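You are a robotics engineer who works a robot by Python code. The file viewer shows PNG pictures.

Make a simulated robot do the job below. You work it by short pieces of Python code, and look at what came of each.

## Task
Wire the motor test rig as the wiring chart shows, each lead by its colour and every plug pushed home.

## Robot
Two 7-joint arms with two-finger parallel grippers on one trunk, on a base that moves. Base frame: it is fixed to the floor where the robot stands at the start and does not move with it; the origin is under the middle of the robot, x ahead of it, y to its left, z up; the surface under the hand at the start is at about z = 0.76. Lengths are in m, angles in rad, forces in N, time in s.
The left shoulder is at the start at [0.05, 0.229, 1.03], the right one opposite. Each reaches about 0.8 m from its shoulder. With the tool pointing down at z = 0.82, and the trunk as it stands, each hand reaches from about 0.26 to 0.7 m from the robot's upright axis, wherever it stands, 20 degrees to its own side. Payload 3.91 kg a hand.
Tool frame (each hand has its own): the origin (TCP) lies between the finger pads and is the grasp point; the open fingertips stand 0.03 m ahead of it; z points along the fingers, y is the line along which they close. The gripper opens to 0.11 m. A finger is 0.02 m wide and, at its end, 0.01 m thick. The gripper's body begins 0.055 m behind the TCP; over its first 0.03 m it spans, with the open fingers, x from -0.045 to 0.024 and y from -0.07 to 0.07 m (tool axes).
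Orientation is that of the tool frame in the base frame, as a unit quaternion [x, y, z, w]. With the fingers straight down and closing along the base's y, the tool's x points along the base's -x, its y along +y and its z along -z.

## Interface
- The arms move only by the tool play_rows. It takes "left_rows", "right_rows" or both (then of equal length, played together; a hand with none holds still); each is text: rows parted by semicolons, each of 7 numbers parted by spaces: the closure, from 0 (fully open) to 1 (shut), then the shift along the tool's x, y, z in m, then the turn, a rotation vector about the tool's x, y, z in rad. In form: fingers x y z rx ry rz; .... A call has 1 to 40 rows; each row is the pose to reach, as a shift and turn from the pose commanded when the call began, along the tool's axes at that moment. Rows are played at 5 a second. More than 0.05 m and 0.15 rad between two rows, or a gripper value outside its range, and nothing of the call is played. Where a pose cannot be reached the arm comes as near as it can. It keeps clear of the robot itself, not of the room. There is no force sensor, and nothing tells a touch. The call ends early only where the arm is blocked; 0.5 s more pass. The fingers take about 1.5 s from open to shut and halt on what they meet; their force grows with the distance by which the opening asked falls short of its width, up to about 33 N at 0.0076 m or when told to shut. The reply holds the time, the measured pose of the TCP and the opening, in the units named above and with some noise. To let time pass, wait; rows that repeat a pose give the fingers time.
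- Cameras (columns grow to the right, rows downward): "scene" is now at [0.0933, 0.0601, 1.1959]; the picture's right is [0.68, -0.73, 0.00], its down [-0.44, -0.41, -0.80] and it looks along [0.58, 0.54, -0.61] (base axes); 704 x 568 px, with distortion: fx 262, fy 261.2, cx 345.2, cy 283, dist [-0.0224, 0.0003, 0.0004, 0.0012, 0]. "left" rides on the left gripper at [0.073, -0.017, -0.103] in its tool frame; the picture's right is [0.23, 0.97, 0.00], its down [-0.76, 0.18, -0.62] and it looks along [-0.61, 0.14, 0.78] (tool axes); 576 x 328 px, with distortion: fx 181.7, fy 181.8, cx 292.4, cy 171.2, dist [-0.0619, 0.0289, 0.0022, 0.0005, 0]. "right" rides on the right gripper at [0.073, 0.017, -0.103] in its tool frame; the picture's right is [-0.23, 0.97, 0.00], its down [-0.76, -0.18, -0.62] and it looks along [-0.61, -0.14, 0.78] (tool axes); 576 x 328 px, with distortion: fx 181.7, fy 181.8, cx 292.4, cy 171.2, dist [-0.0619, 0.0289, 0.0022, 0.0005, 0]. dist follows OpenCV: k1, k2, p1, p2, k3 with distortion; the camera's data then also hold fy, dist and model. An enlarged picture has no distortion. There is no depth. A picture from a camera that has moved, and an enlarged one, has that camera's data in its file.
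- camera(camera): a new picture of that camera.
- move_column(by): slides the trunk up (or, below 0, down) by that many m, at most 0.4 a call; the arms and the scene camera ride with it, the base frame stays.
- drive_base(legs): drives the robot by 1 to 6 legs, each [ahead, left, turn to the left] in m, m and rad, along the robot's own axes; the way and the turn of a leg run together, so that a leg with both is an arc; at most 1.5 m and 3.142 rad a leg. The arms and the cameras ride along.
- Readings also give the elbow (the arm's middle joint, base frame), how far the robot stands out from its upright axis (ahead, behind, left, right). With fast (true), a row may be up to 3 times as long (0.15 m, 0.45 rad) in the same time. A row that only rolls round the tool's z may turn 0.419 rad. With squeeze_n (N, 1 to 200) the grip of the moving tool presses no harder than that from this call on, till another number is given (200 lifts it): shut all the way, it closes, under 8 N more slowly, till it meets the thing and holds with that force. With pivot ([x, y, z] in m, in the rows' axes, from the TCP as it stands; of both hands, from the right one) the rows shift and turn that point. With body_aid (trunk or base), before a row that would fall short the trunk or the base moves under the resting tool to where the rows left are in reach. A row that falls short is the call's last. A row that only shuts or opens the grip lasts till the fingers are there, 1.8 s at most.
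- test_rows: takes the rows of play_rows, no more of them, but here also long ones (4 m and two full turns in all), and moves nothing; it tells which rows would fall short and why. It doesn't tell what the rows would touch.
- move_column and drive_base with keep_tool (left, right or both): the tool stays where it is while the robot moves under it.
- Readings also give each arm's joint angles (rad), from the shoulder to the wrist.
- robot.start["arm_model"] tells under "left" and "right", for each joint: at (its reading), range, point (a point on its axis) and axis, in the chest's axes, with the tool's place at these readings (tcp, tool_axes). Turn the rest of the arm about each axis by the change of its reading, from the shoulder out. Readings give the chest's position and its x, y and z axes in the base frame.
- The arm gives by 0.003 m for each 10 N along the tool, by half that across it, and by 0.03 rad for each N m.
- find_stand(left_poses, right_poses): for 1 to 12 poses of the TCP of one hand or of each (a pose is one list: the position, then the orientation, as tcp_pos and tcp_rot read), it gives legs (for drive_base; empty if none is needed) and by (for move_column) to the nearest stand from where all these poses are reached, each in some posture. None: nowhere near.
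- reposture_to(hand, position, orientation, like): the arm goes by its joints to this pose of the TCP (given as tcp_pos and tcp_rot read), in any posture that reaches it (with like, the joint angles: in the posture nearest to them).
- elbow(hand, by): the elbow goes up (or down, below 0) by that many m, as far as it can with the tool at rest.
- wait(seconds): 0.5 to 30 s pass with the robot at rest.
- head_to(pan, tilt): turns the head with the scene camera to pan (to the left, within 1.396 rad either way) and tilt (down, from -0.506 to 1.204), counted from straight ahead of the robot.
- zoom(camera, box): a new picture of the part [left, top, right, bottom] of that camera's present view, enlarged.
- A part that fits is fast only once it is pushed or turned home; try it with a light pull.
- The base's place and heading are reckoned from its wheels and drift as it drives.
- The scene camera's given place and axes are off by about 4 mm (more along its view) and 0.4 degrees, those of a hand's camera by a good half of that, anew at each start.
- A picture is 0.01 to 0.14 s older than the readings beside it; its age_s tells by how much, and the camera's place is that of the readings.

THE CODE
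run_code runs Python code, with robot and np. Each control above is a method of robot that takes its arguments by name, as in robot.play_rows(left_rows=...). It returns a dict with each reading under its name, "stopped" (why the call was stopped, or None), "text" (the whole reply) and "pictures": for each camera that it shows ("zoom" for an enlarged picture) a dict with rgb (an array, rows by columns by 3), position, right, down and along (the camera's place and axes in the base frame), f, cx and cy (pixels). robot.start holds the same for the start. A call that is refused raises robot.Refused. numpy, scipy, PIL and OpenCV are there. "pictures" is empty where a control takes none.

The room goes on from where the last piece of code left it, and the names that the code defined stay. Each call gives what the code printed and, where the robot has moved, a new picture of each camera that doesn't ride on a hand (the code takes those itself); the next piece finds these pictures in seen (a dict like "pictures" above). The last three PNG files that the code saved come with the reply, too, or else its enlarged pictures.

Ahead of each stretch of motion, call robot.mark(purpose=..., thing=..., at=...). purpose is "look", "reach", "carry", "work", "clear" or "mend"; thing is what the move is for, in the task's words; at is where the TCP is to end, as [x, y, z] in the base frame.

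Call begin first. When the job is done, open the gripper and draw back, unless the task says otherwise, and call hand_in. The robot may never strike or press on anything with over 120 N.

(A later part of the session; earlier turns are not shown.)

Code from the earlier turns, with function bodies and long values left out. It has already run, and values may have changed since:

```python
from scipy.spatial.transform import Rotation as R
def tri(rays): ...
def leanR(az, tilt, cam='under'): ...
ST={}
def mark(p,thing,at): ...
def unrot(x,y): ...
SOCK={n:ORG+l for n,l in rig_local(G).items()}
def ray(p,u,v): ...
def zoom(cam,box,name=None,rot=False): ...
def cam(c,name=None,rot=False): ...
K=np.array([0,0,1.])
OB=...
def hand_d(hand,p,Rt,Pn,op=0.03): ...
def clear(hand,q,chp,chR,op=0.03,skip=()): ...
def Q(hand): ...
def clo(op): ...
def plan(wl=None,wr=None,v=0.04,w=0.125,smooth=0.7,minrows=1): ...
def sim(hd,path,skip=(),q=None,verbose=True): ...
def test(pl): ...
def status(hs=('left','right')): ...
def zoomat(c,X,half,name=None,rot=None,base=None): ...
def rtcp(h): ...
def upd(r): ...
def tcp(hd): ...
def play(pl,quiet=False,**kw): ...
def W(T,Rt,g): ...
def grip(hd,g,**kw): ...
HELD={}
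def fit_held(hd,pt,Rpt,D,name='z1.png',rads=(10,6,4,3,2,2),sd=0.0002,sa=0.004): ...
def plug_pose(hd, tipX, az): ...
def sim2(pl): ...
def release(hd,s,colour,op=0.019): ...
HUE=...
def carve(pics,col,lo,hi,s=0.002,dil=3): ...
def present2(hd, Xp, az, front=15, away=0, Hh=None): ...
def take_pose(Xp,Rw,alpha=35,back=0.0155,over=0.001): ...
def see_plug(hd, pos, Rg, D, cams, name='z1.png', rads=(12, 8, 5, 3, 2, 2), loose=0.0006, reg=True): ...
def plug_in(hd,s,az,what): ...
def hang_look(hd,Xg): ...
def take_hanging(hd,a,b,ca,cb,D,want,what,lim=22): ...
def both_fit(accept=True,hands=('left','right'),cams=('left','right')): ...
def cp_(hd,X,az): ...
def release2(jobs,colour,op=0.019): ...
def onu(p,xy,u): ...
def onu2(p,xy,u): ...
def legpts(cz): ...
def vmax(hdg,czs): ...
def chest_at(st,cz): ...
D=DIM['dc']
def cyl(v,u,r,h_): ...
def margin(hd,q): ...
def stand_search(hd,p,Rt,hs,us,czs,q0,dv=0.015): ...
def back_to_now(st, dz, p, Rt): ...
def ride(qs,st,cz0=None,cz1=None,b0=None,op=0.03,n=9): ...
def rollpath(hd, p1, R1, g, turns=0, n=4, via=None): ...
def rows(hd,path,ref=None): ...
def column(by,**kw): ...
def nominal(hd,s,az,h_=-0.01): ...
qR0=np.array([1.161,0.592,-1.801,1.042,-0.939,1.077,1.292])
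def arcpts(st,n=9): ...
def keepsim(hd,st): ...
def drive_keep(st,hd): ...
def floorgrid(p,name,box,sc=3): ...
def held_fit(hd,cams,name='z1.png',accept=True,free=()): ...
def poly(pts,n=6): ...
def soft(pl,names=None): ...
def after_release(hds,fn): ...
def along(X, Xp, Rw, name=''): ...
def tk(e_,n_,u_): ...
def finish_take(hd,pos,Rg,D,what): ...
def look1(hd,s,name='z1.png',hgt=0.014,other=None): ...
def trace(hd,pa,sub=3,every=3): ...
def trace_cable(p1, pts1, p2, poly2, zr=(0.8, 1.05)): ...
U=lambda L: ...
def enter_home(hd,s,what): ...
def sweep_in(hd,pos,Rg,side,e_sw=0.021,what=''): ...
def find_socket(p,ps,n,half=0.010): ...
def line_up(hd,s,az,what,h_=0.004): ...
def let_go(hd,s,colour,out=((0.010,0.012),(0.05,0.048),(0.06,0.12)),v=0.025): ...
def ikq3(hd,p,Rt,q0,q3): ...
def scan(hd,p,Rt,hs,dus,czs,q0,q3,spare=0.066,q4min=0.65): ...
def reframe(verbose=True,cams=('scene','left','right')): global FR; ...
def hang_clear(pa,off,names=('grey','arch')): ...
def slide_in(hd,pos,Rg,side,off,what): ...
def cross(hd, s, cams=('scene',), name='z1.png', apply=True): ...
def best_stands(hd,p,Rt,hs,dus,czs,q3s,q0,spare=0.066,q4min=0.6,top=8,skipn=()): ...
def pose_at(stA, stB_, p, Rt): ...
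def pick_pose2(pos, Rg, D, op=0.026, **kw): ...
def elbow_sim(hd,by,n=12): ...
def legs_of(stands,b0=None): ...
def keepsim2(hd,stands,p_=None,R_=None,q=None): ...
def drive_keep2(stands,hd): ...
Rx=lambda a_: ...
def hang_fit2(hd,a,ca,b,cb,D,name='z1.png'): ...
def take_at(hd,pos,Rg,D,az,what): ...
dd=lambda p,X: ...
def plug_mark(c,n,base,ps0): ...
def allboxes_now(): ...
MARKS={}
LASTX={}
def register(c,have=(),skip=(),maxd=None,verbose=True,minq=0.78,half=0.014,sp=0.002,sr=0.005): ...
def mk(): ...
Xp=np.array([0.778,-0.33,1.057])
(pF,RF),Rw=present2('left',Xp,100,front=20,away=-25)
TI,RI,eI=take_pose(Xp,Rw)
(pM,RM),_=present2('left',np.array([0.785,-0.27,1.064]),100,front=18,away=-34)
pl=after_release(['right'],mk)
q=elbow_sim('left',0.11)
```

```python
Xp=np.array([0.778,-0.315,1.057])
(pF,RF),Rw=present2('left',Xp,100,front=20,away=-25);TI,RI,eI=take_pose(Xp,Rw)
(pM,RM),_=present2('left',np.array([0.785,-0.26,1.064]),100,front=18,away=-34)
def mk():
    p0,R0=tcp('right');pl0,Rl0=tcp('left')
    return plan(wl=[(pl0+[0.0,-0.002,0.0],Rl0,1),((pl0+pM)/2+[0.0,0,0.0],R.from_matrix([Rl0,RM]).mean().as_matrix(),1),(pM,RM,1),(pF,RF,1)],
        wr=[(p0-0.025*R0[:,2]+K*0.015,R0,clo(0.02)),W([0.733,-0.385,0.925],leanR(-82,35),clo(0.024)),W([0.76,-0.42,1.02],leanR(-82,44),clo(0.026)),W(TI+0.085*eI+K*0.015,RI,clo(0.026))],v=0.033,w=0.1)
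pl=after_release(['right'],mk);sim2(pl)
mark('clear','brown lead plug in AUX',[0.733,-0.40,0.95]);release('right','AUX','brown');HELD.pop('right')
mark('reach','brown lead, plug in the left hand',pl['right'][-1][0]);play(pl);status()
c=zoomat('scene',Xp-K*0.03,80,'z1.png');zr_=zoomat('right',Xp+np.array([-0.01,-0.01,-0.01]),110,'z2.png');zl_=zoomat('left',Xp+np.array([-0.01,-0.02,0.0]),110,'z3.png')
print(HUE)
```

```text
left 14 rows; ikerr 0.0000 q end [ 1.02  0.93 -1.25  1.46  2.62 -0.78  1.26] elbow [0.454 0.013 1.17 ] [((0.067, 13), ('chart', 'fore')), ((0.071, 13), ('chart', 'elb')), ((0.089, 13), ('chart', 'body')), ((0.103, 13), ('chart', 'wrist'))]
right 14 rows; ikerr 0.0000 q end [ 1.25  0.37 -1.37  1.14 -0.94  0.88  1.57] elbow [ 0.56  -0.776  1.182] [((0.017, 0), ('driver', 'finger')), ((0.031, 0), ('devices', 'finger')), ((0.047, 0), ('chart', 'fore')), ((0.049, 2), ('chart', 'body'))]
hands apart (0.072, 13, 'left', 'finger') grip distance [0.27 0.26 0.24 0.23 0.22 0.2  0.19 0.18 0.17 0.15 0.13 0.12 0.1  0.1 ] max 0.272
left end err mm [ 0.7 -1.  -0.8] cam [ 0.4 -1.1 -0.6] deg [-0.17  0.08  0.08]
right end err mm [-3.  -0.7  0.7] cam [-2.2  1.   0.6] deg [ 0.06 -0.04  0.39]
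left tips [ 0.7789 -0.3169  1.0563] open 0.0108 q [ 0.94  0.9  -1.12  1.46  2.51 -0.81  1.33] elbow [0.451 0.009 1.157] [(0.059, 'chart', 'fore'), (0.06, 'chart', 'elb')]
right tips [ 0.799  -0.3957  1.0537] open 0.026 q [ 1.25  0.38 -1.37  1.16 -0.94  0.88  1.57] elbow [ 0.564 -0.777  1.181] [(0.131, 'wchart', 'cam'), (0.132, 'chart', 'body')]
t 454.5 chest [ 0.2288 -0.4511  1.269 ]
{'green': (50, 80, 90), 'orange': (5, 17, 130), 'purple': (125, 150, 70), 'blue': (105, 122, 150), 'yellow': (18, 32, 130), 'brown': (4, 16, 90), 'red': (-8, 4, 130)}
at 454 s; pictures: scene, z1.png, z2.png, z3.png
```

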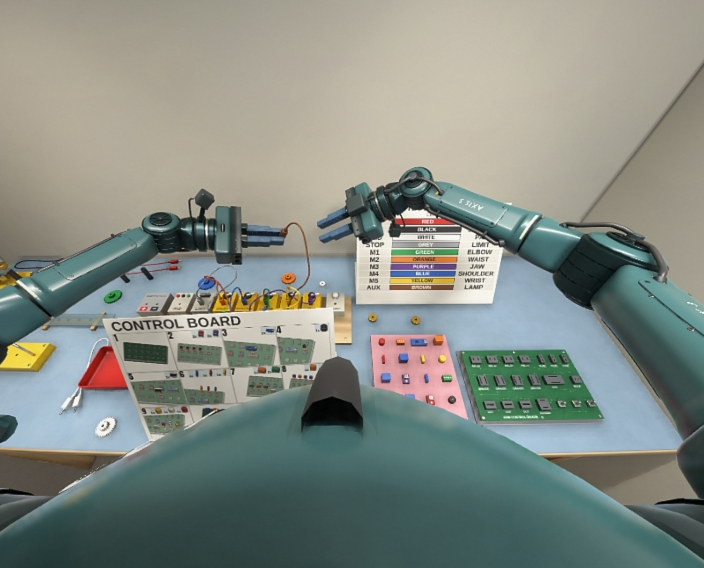

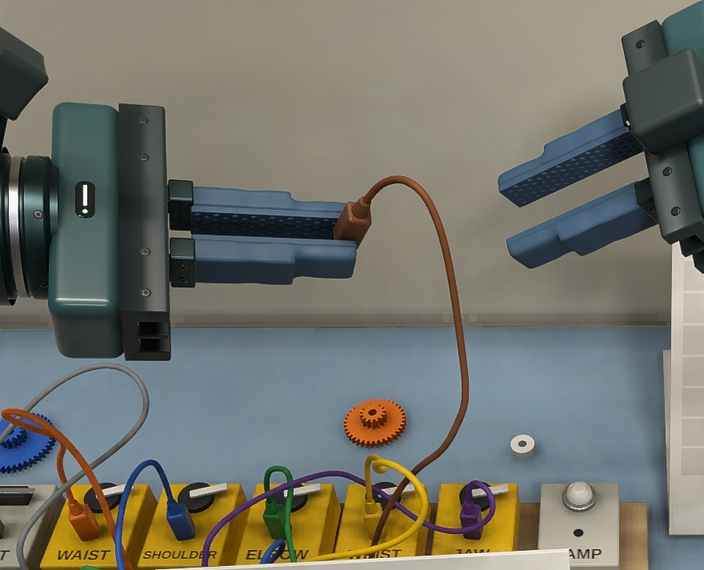

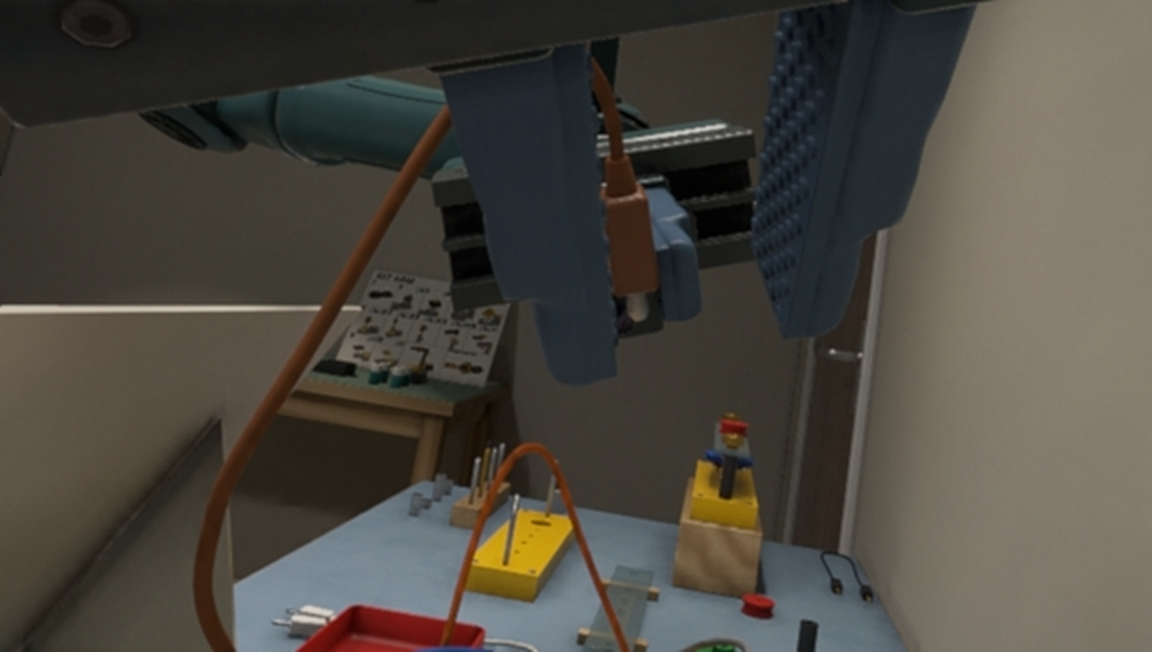

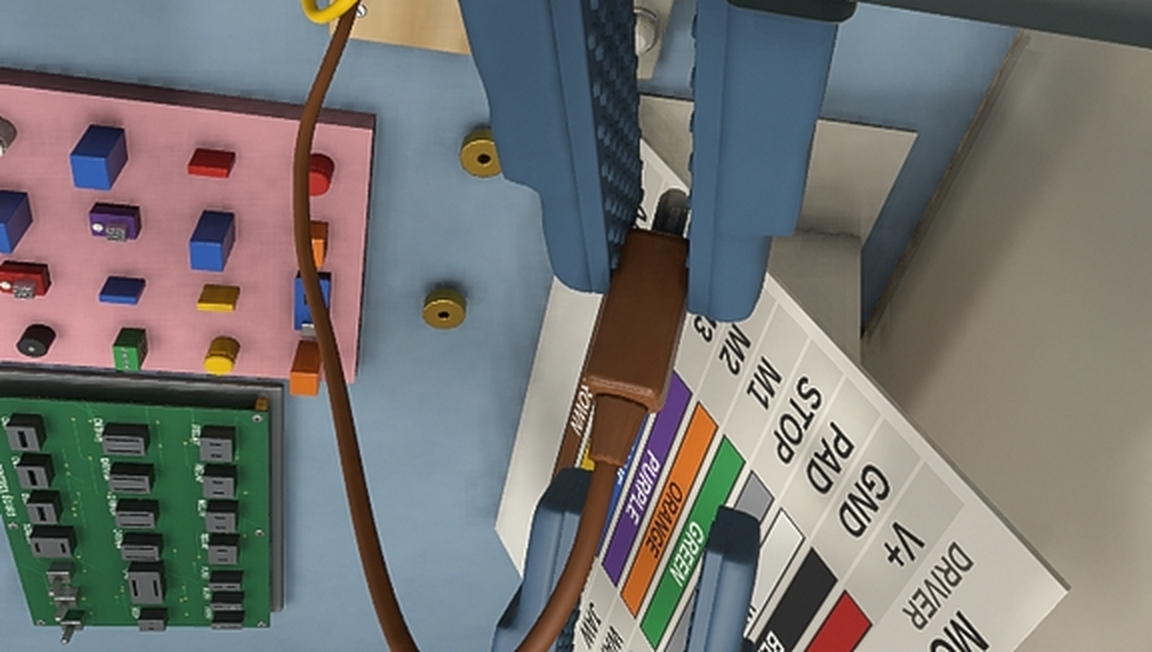

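```python
X=carve([c,zr_,zl_],'brown',[0.66,-0.42,0.98],[0.82,-0.30,1.15],s=0.0015,dil=3);along(X,Xp,Rw,'3')
MARKS['right']=[]
pos,Rg=see_plug('right',Xp,Rw,D,['scene'],name='z3.png');print((pos-Xp)*1000)
```

```text
3 up 50 taker 1.0 36.0 front -2.0 46.0
3 up 35 taker -7.0 43.0 front -3.0 58.0
3 up 20 taker -8.0 50.0 front -7.0 72.0
3 up 5 taker -7.0 54.0 front -6.0 85.0
3 up -10 taker 25.0 56.0 front 82.0 93.0
3 up -25 taker 9.0 69.0 front 3.0 98.0
right no sockets
right not registered
seen - expected mm [ 1.  -0.9  0.4] turn [ 2.1  2.  -1.2] support [0.75, 0.74]
[ 3.7424 -1.7699  0.0423]
at 454 s; pictures: z3.png
```

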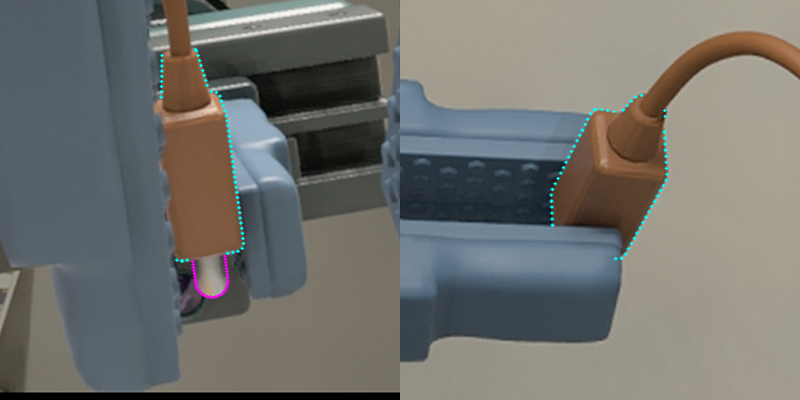

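```python
slide_in('right',pos,Rg,-1,0.012,'brown lead, plug in the left hand')
c=zoomat('scene',Xp,60,'z1.png');zr_=zoomat('right',Xp+np.array([-0.005,-0.005,0.0]),100,'z2.png')
```

```text
right 7 rows; ikerr 0.0000 q end [ 1.28  0.29 -1.41  1.2  -0.96  0.76  1.72] elbow [ 0.569 -0.752  1.185] [((0.114, 6), ('chart', 'body')), ((0.13, 0), ('wchart', 'cam')), ((0.136, 0), ('wchart', 'body')), ((0.147, 6), ('chart', 'finger'))]
hands apart (0.013, 6, 'right', 'finger') grip distance [0.1  0.09 0.07 0.06 0.05 0.04 0.04] max 0.096
test: every row is in reach
right end err mm [-2.1 -0.1  1.8] cam [-2.3  0.3  0.6] deg [-0.08  0.11  0.24]
at 456 s; pictures: scene, z1.png, z2.png
```

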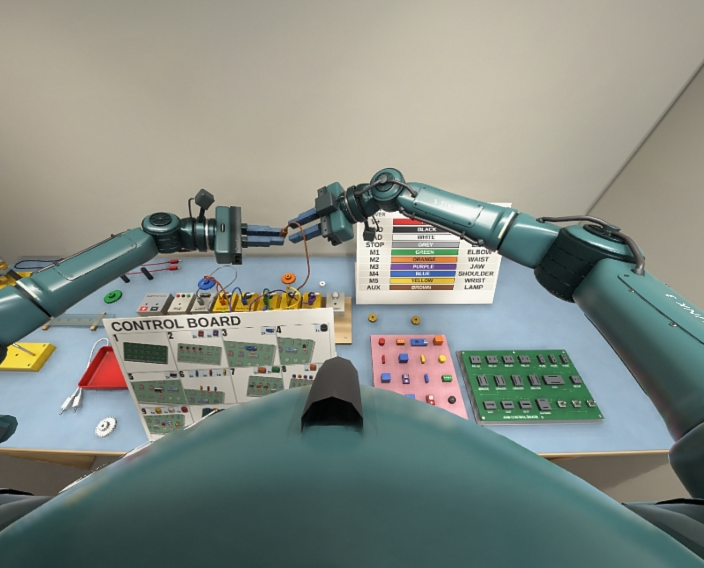

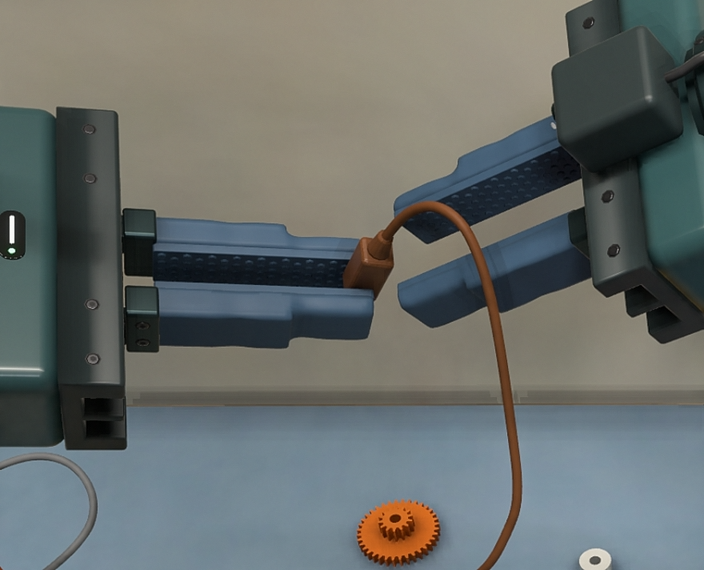

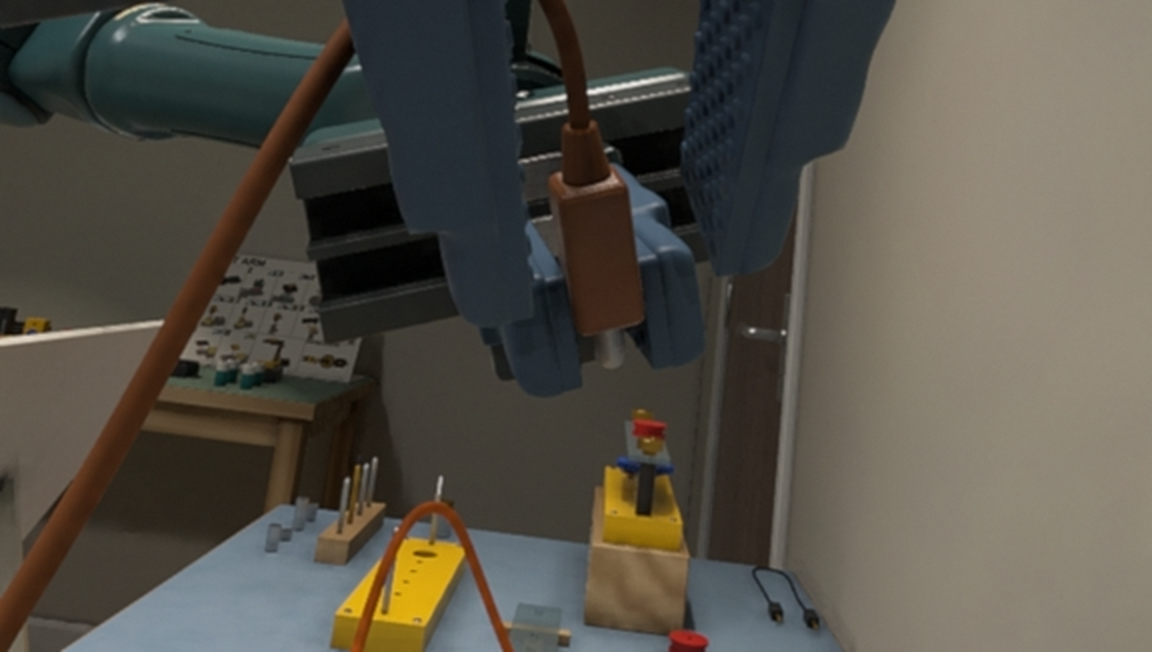

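```python
pos,Rg,pt,Rpt=finish_take('right',pos,Rg,D,'brown lead, plug in the left hand')
if 0.0103<ST['right_opening']<0.0118:
    mark('clear','brown lead, left hand lets go',tcp('left')[0]);grip('left',clo(0.026));HELD.pop('left')
    fit_held('right',pt,Rpt,D,'z3.png')
```

```text
expected [ 2.2 -0.  52.3] seen [ 1.   0.9 53.8] support 0.64
right end err mm [-1.6 -0.1  0.8] cam [-0.6  0.3  0.4] deg [-0.28 -0.12  0.3 ]
expected [ 9.7  0.  42.1] seen [ 9.6 -0.1 42.6] support 0.66
gripped 0.0106 0.0108
right held: front [ 9.23  0.53 42.58] alpha 34.9 side 0.4 support 0.74 open 0.0105
at 459 s; pictures: scene, z1.png, z2.png, z3.png
```

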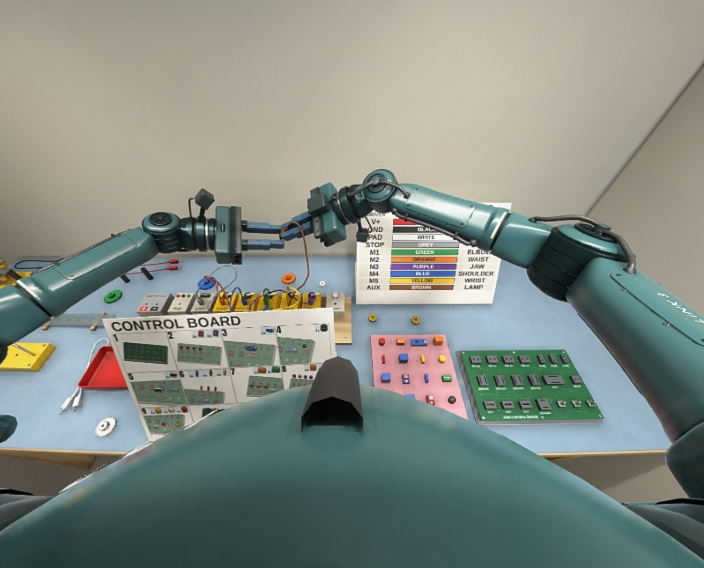

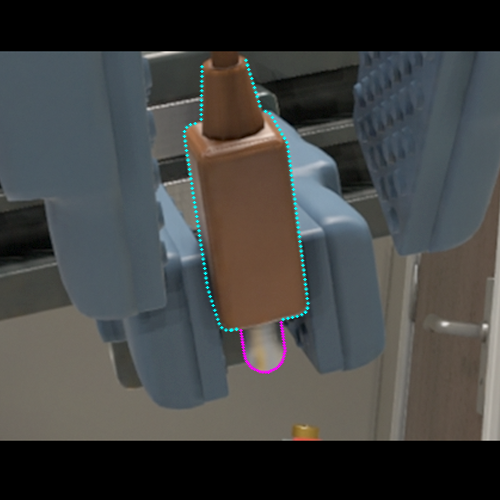

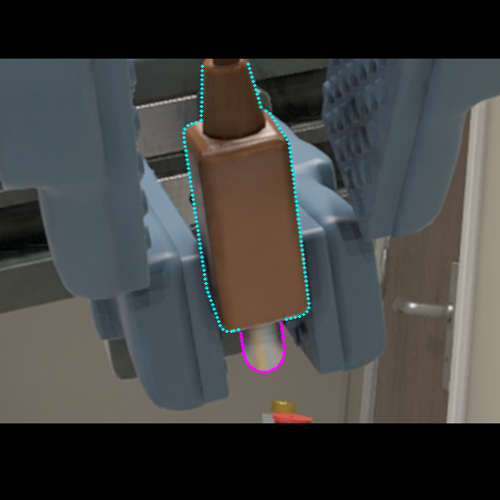

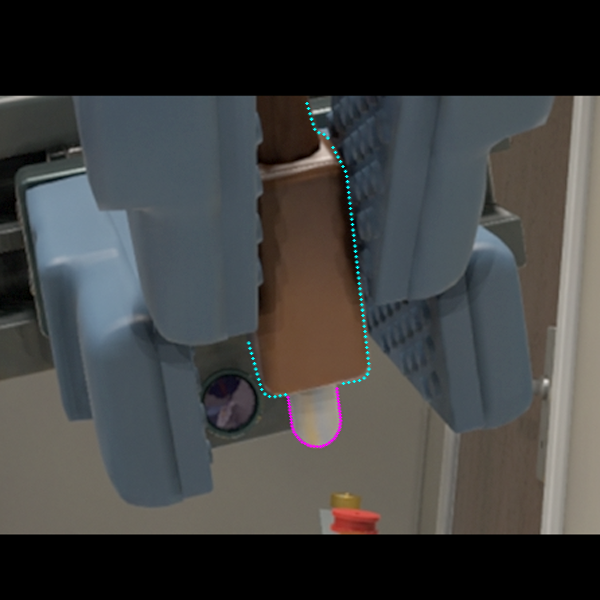

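```python
pl0,Rl0=tcp('left');pr0,Rr0=tcp('right')
azR=-104;S=SOCK['LAMP']
pR,RR=plug_pose('right',S+[0.0,0.0,0.07],azR)
wl=[(pl0-0.04*Rl0[:,2]+K*0.008,Rl0,clo(0.026)),W([0.775,-0.235,1.09],leanR(100,58,'top'),clo(0.026)),W([0.78,-0.215,1.10],leanR(100,45,'top'),clo(0.026))]
wr=[(pr0+[0,-0.004,0],Rr0,1),(pr0*0.5+pR*0.5+[0,-0.015,0.02],R.from_matrix([Rr0,RR]).mean().as_matrix(),1),(pR,RR,1)]
pl=plan(wl=wl,wr=wr,v=0.035);sim2(pl);test(pl);soft(pl,['arch']);sim('right',pl['right']+[plug_pose('right',S-K*0.01,azR)+(1,)])
mark('carry','brown lead to LAMP',pR);play(pl);status()
oR=held_fit('right',['scene','left'],accept=False)
b=cam('right','z2.png',True);c=zoomat('scene',[0.77,-0.39,0.88],70,'z3.png')
```

```text
left 10 rows; ikerr 0.0000 q end [ 1.39  0.98 -1.34  1.36  2.16 -1.25  2.01] elbow [0.465 0.025 1.24 ] [((0.064, 0), ('chart', 'fore')), ((0.067, 0), ('chart', 'elb')), ((0.088, 1), ('chart', 'body')), ((0.104, 0), ('chart', 'wrist'))]
right 10 rows; ikerr 0.0000 q end [ 1.36  0.28 -1.89  1.16 -1.22  0.61  2.48] elbow [ 0.574 -0.748  1.2  ] [((0.075, 9), ('knobs', 'finger')), ((0.087, 9), ('wchart', 'body')), ((0.09, 9), ('devices', 'finger')), ((0.092, 6), ('chart', 'body'))]
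hands apart (0.009, 0, 'right', 'finger') grip distance [0.03 0.06 0.09 0.12 0.16 0.19 0.23 0.26 0.29 0.3 ] max 0.299
test: every row is in reach
left arch (0.063, 0, 'body') end (0.128, 9, 'finger')
right arch (0.191, 0, 'finger') end (0.246, 9, 'finger')
right 11 rows; ikerr 0.0000 q end [ 1.17  0.18 -1.83  0.9  -1.18  0.59  2.25] elbow [ 0.56  -0.718  1.143] [((0.0, 10), ('knobs', 'finger')), ((0.01, 10), ('devices', 'finger')), ((0.047, 10), ('wchart', 'body')), ((0.077, 10), ('wchart', 'finger'))]
left end err mm [ 1.  -1.2  0.1] cam [ 0.2 -0.6 -0.5] deg [ 0.02  0.07 -0.2 ]
right end err mm [-1.1  0.7  0.6] cam [0.3 0.2 1.6] deg [0.14 0.18 0.21]
left tips [ 0.78  -0.215  1.1  ] open 0.0257 q [ 1.4   0.98 -1.36  1.35  2.16 -1.24  2.  ] elbow [0.467 0.022 1.243] [(0.143, 'chart', 'body'), (0.163, 'chart', 'elb')]
right tips [ 0.7875 -0.4217  0.8958] open 0.0105 q [ 1.36  0.28 -1.89  1.16 -1.21  0.61  2.46] elbow [ 0.572 -0.745  1.202] [(0.076, 'knobs', 'finger'), (0.087, 'wchart', 'body')]
t 462.2 chest [ 0.2289 -0.4512  1.2708]
right reg shift mm [-1.4 -1.  -1.2] deg [-0.11  0.1   0.04] LAMP(0.99,0.0px)
scene reg shift mm [-0.   0.3 -0.2] deg [ 0.06  0.05 -0.08] S+(0.93,0.1px) S-(0.94,0.0px) PAD(0.97,0.1px) LAMP(0.99,0.0px)
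left reg shift mm [-0.4  0.2 -0.1] deg [ 0.03  0.06 -0.03] LAMP(0.98,0.0px)
right in tool [ 8.71  0.36 43.68] was [ 9.23  0.53 42.58] alpha 37.6 axis [-0.027 -0.044 -0.999] support [0.7, 0.32]
at 462 s; pictures: scene, z1.png, z2.png, z3.png
```

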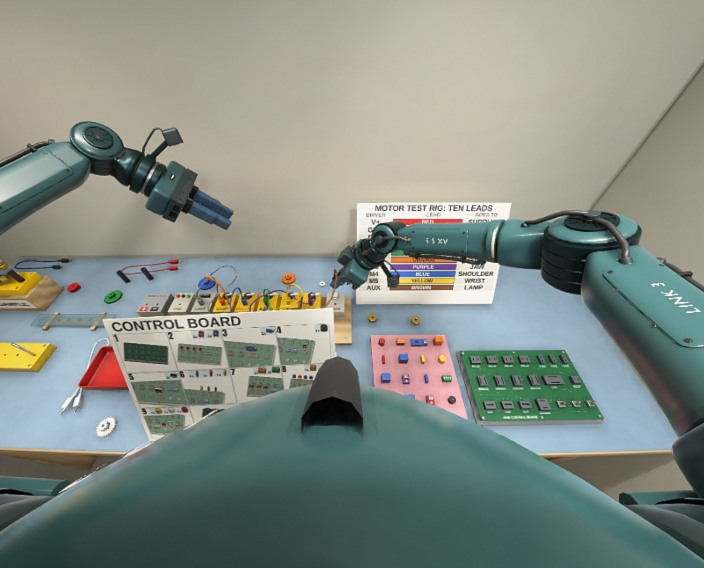

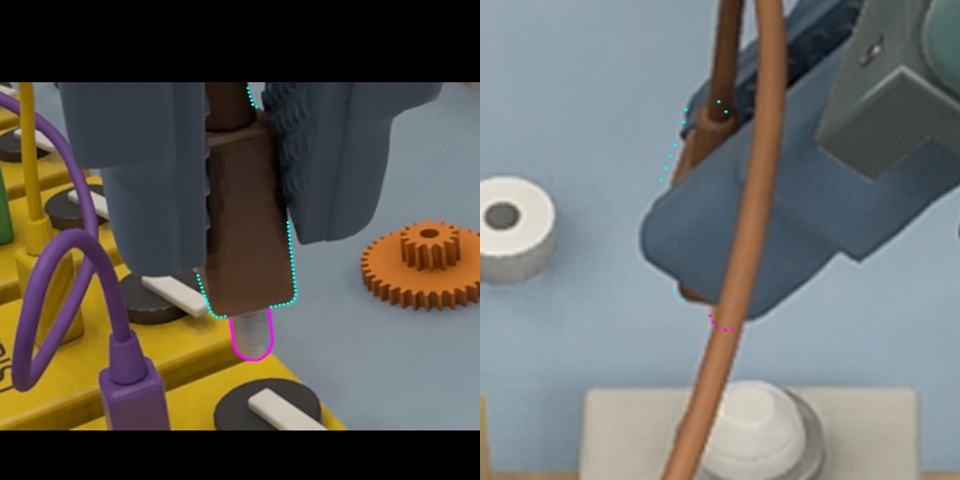

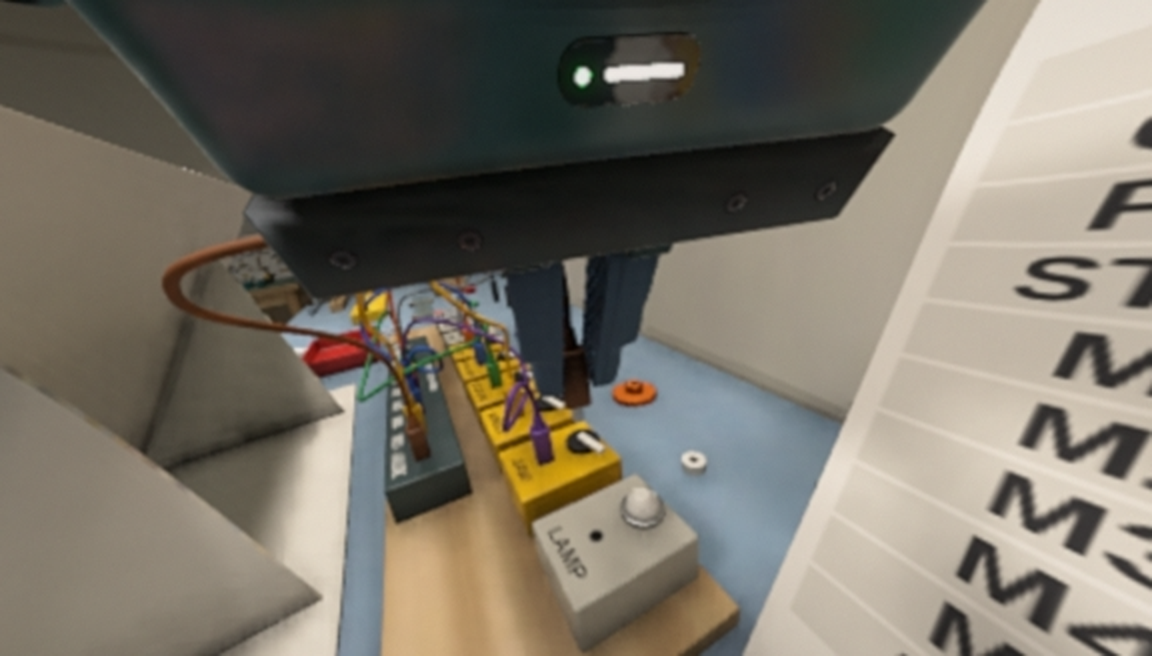

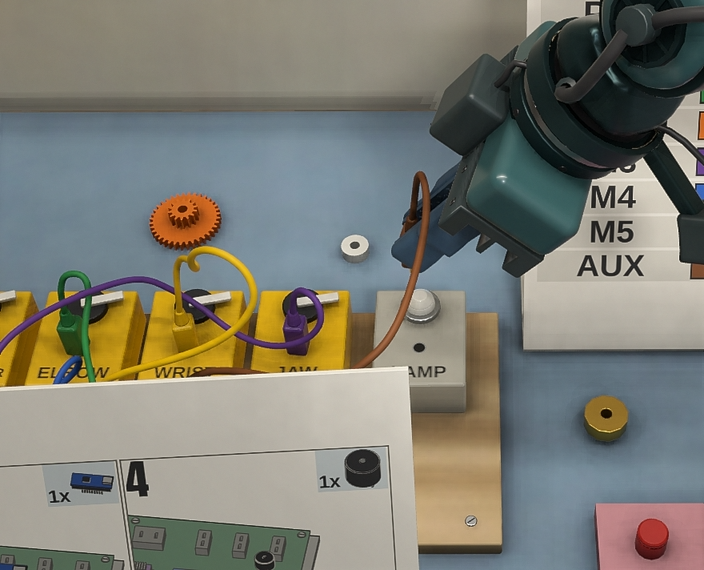

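```python
b=zoomat('right',S+[0.015,0,0.008],50,'z1.png');register('right',have=[b],verbose=False);c=zoomat('scene',S+[0.015,0,0.008],30,'z2.png');register('scene',have=[c],verbose=False)
k_=OB['knobs'];print(k_[k_[:,1]<-0.39].min(0),k_[k_[:,1]<-0.39].max(0))
```

```text
[ 0.802 -0.44   0.8  ] [ 0.825 -0.391  0.815]
at 462 s; pictures: z1.png, z2.png
```

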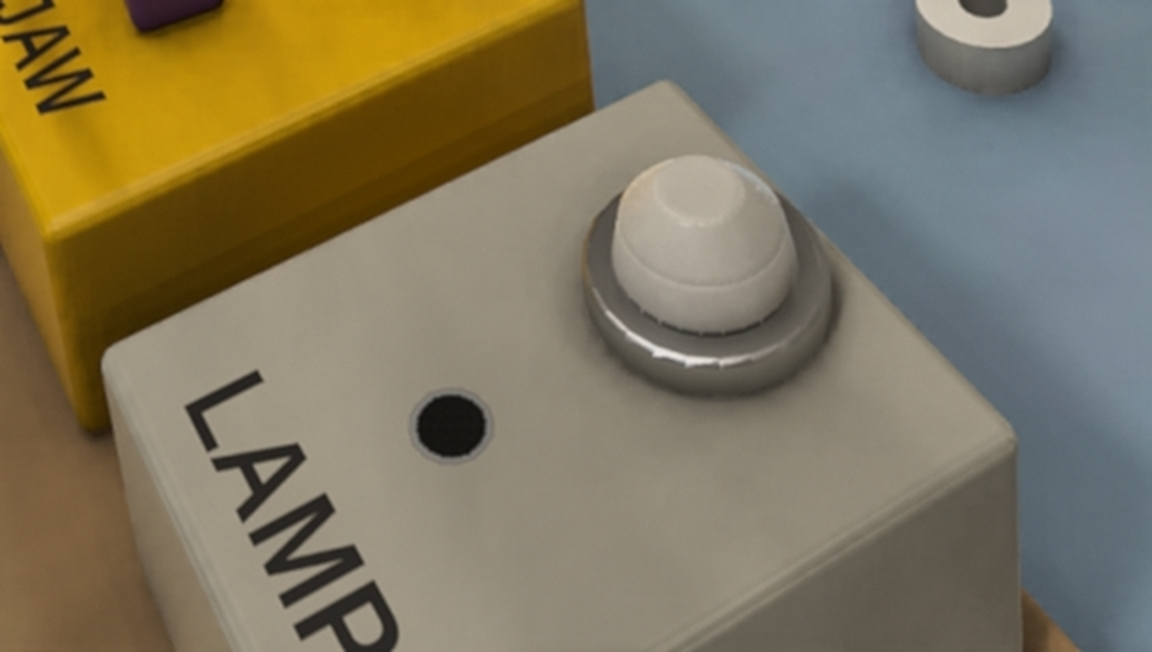

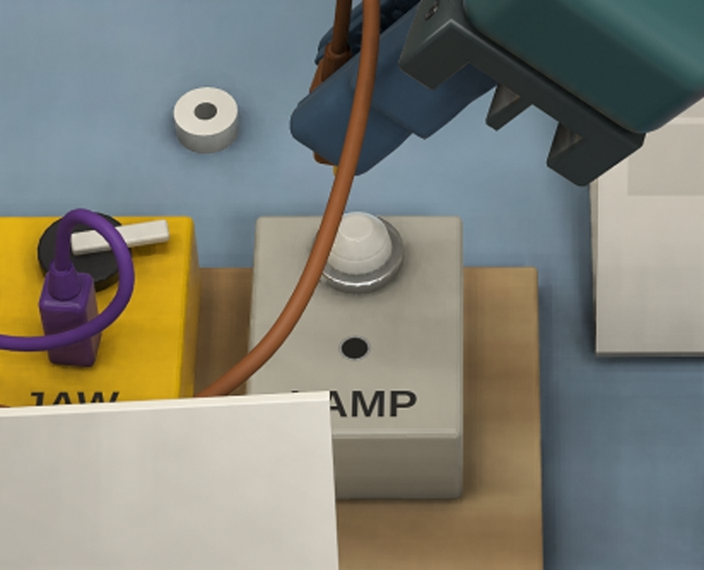

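```python
top,e=tri([ray(b,*unrot(700,190)),ray(c,357,225)]);print(top,e)
ang=np.linspace(0,2*np.pi,24);dome=np.concatenate([np.stack([top[0]+r_0*np.cos(ang),top[1]+r_0*np.sin(ang),np.full(24,z_)],1) for r_0,z_ in((0.0105,0.804),(0.008,0.807),(0.0065,top[2]-0.003),(0.0035,top[2]))])
p_,R_=plug_pose('right',S-K*0.0099,azR);print(hand_d('right',p_,R_,dome,0.011)['finger'],hand_d('right',p_,R_,dome,0.019)['finger'])
MARKS['right']=['JAW','AUX'];LASTX.pop('right',None);register('right')
wr=[cp_('right',S+[-0.003,0,0.03],azR),cp_('right',S+[0,0,0.009],azR)]
pl=plan(wr=wr,v=0.016,smooth=0.3);test(pl)
mark('carry','brown lead to LAMP',wr[-1][0]);play(pl)
register('right');OTHER='left';e=look1('right','LAMP',hgt=0.02)
b=cam('right','z2.png',True);c=zoomat('scene',[0.77,-0.40,0.86],60,'z3.png')
```

```text
[ 0.816  -0.4224  0.8133] [1.771340573678764e-05, 1.771340573673152e-05]
0.009356427627546019 0.006862451880819648
right reg shift mm [-1.6 -0.2 -2.3] deg [-0.05  0.06 -0.15] LAMP(0.99,0.1px) JAW(0.64,0.5px) AUX(0.75,0.3px)
test: every row is in reach
right end err mm [-2.2  0.8  1.3] cam [-0.2 -1.  -0.6] deg [0.12 0.36 0.06]
right reg shift mm [-2.4  0.8 -0.5] deg [-0.05 -0.12 -0.21] LAMP(0.98,0.2px) JAW(0.68,2.4px) AUX(0.74,0.4px)
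right no sockets
left no sockets
right LAMP tip-socket mm [-0.75 -0.08  8.73] axis [ 0.     0.003 -1.   ] by ['JAW', 'AUX']
at 464 s; pictures: scene, z1.png, z2.png, z3.png
```

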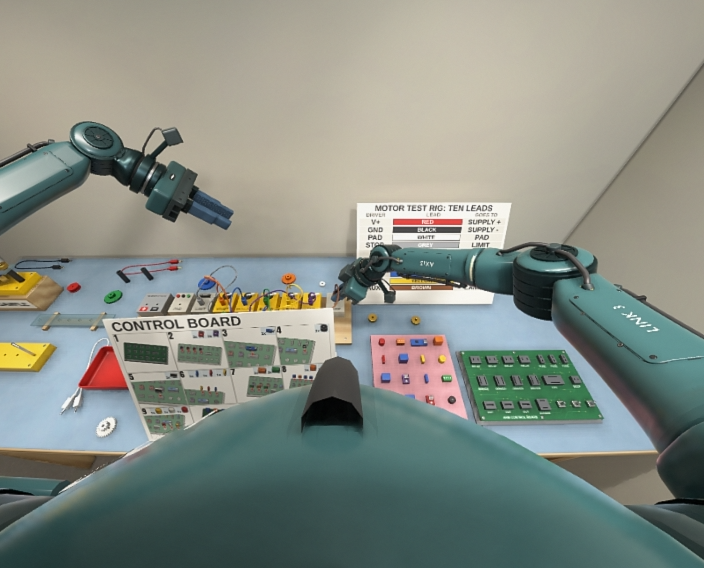

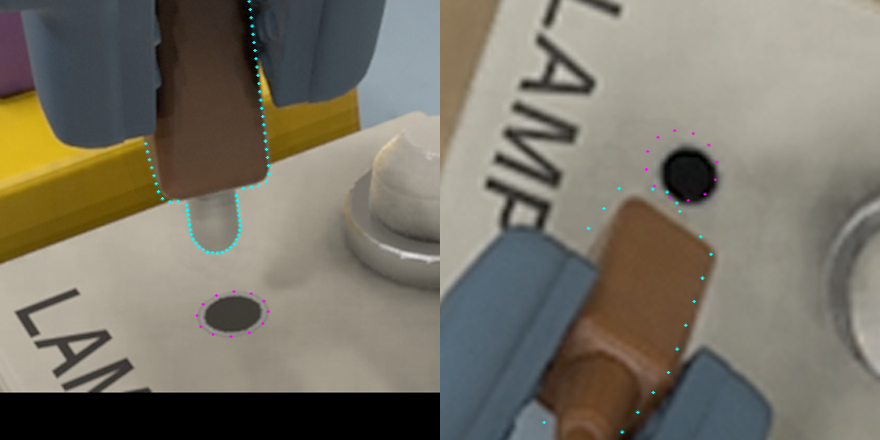

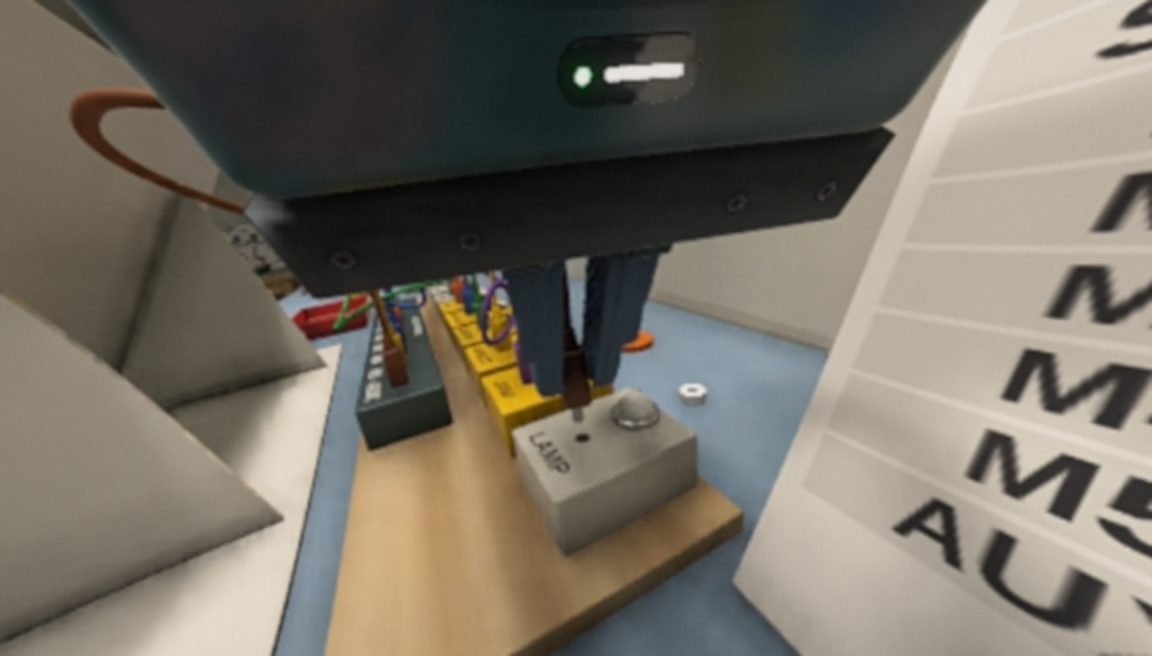

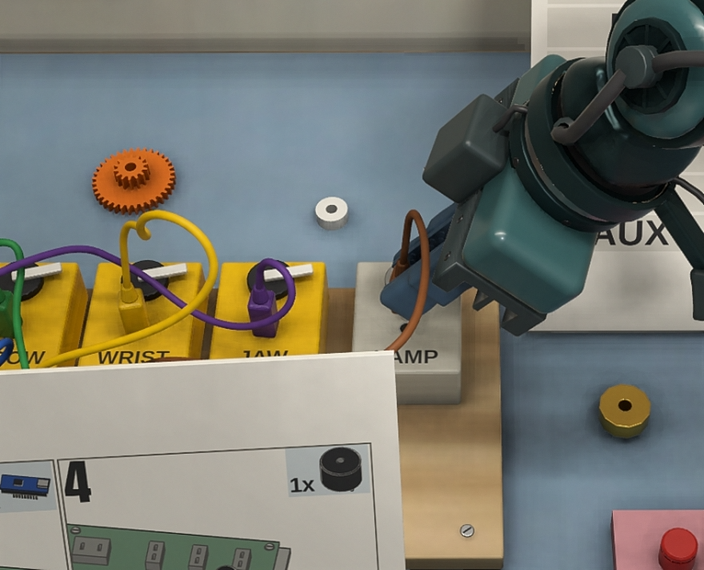

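```python
OTHER=None
e=line_up('right','LAMP',azR,'brown lead');d_=cross('right','LAMP',cams=('left',),name='z2.png',apply=False)
if np.linalg.norm(e[:2])<0.0016 and 0.002<e[2]<0.006 and np.linalg.norm(d_)<0.0012: print(enter_home('right','LAMP','brown lead'))
status(['right'])
```

```text
right no sockets
right LAMP tip-socket mm [ 0.31 -0.39  4.82] axis [ 0.009 -0.008 -1.   ] by ['JAW', 'AUX']
with the socket itself [ 0.38 -0.86  4.85]
left reg shift mm [-0.4  0.2 -0.1] deg [ 0.03  0.07 -0.04] LAMP(0.91,0.0px)
shift mm [-0.18 -0.49  0.32] support [0.69]
tip-socket [ 0.38 -0.86  4.85]
right end err mm [-2.2  0.9  3.8] cam [-0.8  0.5  4.4] deg [ 0.01 -0.24 -0.05]
right no sockets
right LAMP tip-socket mm [ 0.13 -0.14 -3.24] axis [ 0.008 -0.007 -1.   ] by ['JAW', 'AUX']
right give mm [-0.3 -0.2  7.9]
right no sockets
right LAMP tip-socket mm [ 0.28 -0.26 -9.99] axis [ 0.007 -0.001 -1.   ] by ['JAW', 'AUX']
right give mm [-0.2  0.2 -0.5]
right no sockets
right LAMP tip-socket mm [  0.27  -0.04 -10.15] axis [ 0.006 -0.009 -1.   ] by ['JAW', 'AUX']
pressed depth 9.99, after the pull 10.15, pin 9.9
0.0002502368983327199
right tips [ 0.789  -0.421   0.8181] open 0.0105 q [ 1.18  0.18 -1.85  0.91 -1.18  0.57  2.26] elbow [ 0.563 -0.717  1.146] [(0.0, 'knobs', 'finger'), (0.012, 'devices', 'finger')]
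t 467.9 chest [ 0.2296 -0.4519  1.2703]
at 468 s; pictures: scene, z1.png, z2.png, z3.png
```

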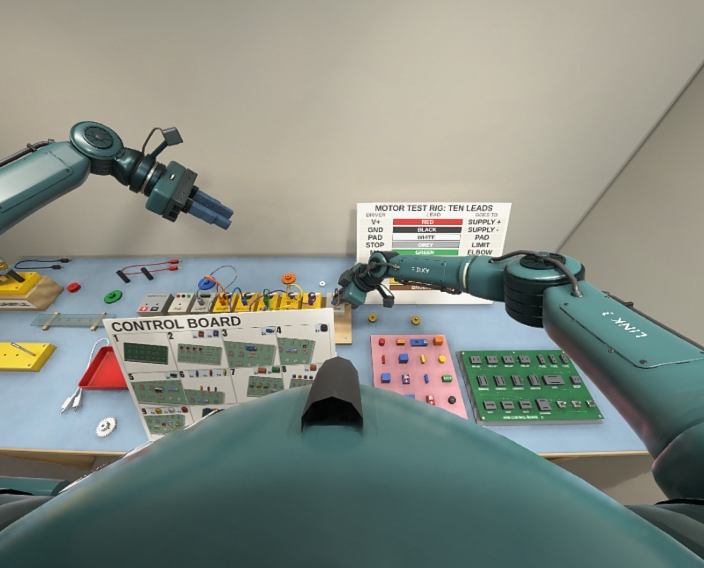

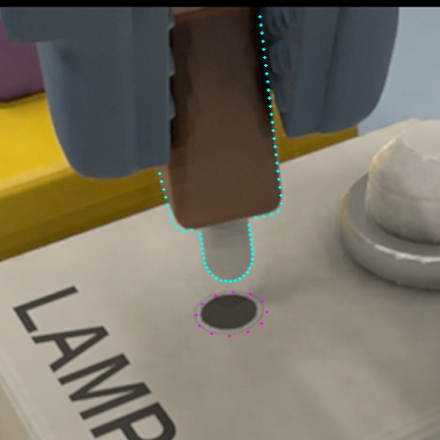

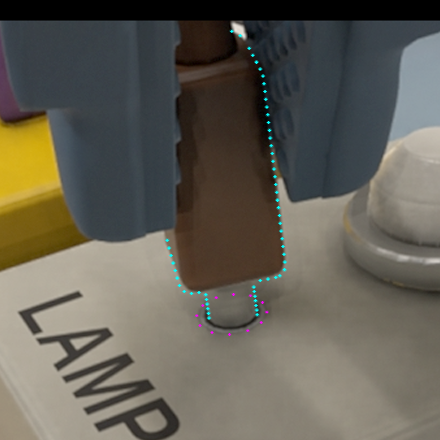

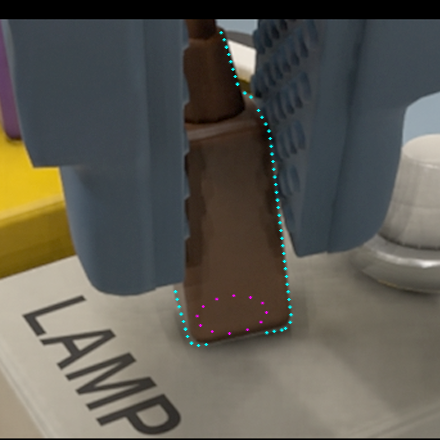

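```python
let_go('right','LAMP','brown',out=((0.010,0.013),(0.04,0.06),(0.05,0.13)))
MARKS['right']=[]
c=zoomat('scene',[0.77,-0.36,0.84],70,'z1.png');b=cam('right','z2.png',True)
CORNER=[]
s=cam('scene');zc=zoom('scene',[560,60,704,176],'z3.png');register('scene',have=[zc]);CORNER.append(zc)
qL0=np.array([1.1,0.4,-1.72,1.08,1.11,-0.94,-1.6]);print(qR0)
for st in((0.237,-0.05,0),(0.237,0.05,0),(0.237,0.15,0),(0.21,0.15,-10),(0.237,0.25,0)):
    st=(st[0],st[1],np.radians(st[2]));chp,chR=chest_at(st,1.27);print(np.round(st,3),'spare',round(vmax(st[2],[1.27])-st[0],3))
    for s,az in(('dPAD',90),('dPAD',105),('PAD',105),('PAD',120),('S+',105)):
        p_,R_=nominal('left',s,az);q,e=ikq3('left',chR.T@(p_-chp),chR.T@R_,qL0,-1.72);print('  ',s,az,q.round(2),round(e,4),[c_ for c_ in clear('left',q,chp,chR,0.012) if c_[1] in('chart','wchart','tray','spacer1','spacer2')][:2])
```

```text
right 8 rows; ikerr 0.0000 q end [ 1.49  0.46 -1.91  1.39 -1.23  0.64  2.53] elbow [ 0.563 -0.803  1.24 ] [((0.003, 0), ('knobs', 'finger')), ((0.016, 0), ('devices', 'finger')), ((0.05, 0), ('wchart', 'body')), ((0.075, 0), ('wchart', 'finger'))]
right end err mm [-1.6 -1.2  2.3] cam [-1.3 -0.1  1.7] deg [0.12 0.11 0.4 ]
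scene reg shift mm [-0.1  0.3 -0.2] deg [ 0.06  0.05 -0.08] S+(0.93,0.1px) S-(0.94,0.0px) PAD(0.98,0.1px)
[ 1.161  0.592 -1.801  1.042 -0.939  1.077  1.292]
[ 0.237 -0.05   0.   ] spare 0.07
   dPAD 90 [ 1.08  0.35 -1.72  1.24  1.72 -0.67 -0.9 ] 0.0 [(0.07, 'tray', 'cam'), (0.078, 'chart', 'body')]
   dPAD 105 [ 1.05  0.4  -1.72  1.38  1.34 -0.57 -0.34] 0.0 [(0.06, 'chart', 'wrist'), (0.067, 'chart', 'fore')]
   PAD 105 [ 1.11  0.49 -1.72  1.09  1.94 -0.63 -1.02] 0.0 [(0.085, 'tray', 'cam'), (0.09, 'tray', 'body')]
   PAD 120 [ 1.09  0.54 -1.72  1.26  1.54 -0.49 -0.43] 0.0 [(0.071, 'tray', 'cam'), (0.087, 'tray', 'body')]
   S+ 105 [ 1.11  0.66 -1.72  1.06  2.15 -0.72 -1.32] 0.0 [(0.09, 'tray', 'body'), (0.091, 'spacer2', 'body')]
[0.237 0.05  0.   ] spare 0.07
   dPAD 90 [ 1.07  0.06 -1.72  1.01  1.68 -0.67 -0.81] 0.0 [(0.07, 'tray', 'cam'), (0.078, 'chart', 'body')]
   dPAD 105 [ 1.04  0.11 -1.72  1.17  1.27 -0.59 -0.22] 0.0 [(0.06, 'chart', 'wrist'), (0.067, 'chart', 'fore')]
   PAD 105 [ 1.1   0.26 -1.72  1.    1.79 -0.61 -0.8 ] 0.0 [(0.085, 'tray', 'cam'), (0.09, 'tray', 'body')]
   PAD 120 [ 1.09  0.3  -1.72  1.15  1.33 -0.52 -0.16] 0.0 [(0.071, 'tray', 'cam'), (0.087, 'tray', 'body')]
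   S+ 105 [ 1.11  0.49 -1.72  1.1   1.94 -0.63 -1.03] 0.0 [(0.09, 'tray', 'body'), (0.091, 'spacer2', 'body')]
[0.237 0.15  0.   ] spare 0.07
   dPAD 90 [ 1.03 -0.34 -1.72  0.48  1.83 -0.72 -0.98] 0.0 [(0.07, 'tray', 'cam'), (0.078, 'chart', 'body')]
   dPAD 105 [ 1.02 -0.24 -1.72  0.75  1.39 -0.6  -0.33] 0.0 [(0.06, 'chart', 'wrist'), (0.067, 'chart', 'fore')]
   PAD 105 [ 1.09 -0.04 -1.72  0.72  1.78 -0.62 -0.76] 0.0 [(0.085, 'tray', 'cam'), (0.09, 'tray', 'body')]
   PAD 120 [ 1.07  0.01 -1.72  0.9   1.3  -0.55 -0.09] 0.0 [(0.071, 'tray', 'cam'), (0.087, 'tray', 'body')]
   S+ 105 [ 1.1   0.26 -1.72  1.    1.79 -0.61 -0.81] 0.0 [(0.09, 'tray', 'body'), (0.091, 'spacer2', 'body')]
[ 0.21   0.15  -0.175] spare 0.074
   dPAD 90 [ 1.08 -0.08 -1.72  0.7   1.8  -0.65 -0.84] 0.0 [(0.07, 'tray', 'cam'), (0.078, 'chart', 'body')]
   dPAD 105 [ 1.07 -0.02 -1.72  0.9   1.35 -0.56 -0.19] 0.0 [(0.06, 'chart', 'wrist'), (0.067, 'chart', 'fore')]
   PAD 105 [ 1.11  0.19 -1.72  0.86  1.77 -0.57 -0.67] 0.0 [(0.085, 'tray', 'cam'), (0.09, 'tray', 'body')]
   PAD 120 [ 1.1   0.23 -1.72  1.02  1.26 -0.51  0.03] 0.0 [(0.071, 'tray', 'cam'), (0.087, 'tray', 'body')]
   S+ 105 [ 1.11  0.48 -1.72  1.09  1.82 -0.55 -0.77] 0.0 [(0.09, 'tray', 'body'), (0.091, 'spacer2', 'body')]
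[0.237 0.25  0.   ] spare 0.07
   dPAD 90 [ 0.95 -0.37 -1.58  0.62  1.42 -0.59 -0.7 ] 0.0611 [(0.056, 'chart', 'body'), (0.07, 'tray', 'cam')]
   dPAD 105 [ 0.92 -0.37 -1.58  0.67  1.12 -0.55 -0.24] 0.0523 [(0.044, 'chart', 'body'), (0.068, 'tray', 'cam')]
   PAD 105 [ 1.03 -0.37 -1.62  0.34  1.72 -0.62 -0.82] 0.0191 [(0.08, 'tray', 'cam'), (0.089, 'tray', 'body')]
   PAD 120 [ 1.01 -0.37 -1.63  0.41  1.38 -0.55 -0.29] 0.0089 [(0.07, 'tray', 'cam'), (0.087, 'tray', 'body')]
   S+ 105 [ 1.09 -0.04 -1.72  0.72  1.78 -0.62 -0.76] 0.0 [(0.09, 'tray', 'body'), (0.091, 'spacer2', 'body')]
at 471 s; pictures: scene, z1.png, z2.png, z3.png
```

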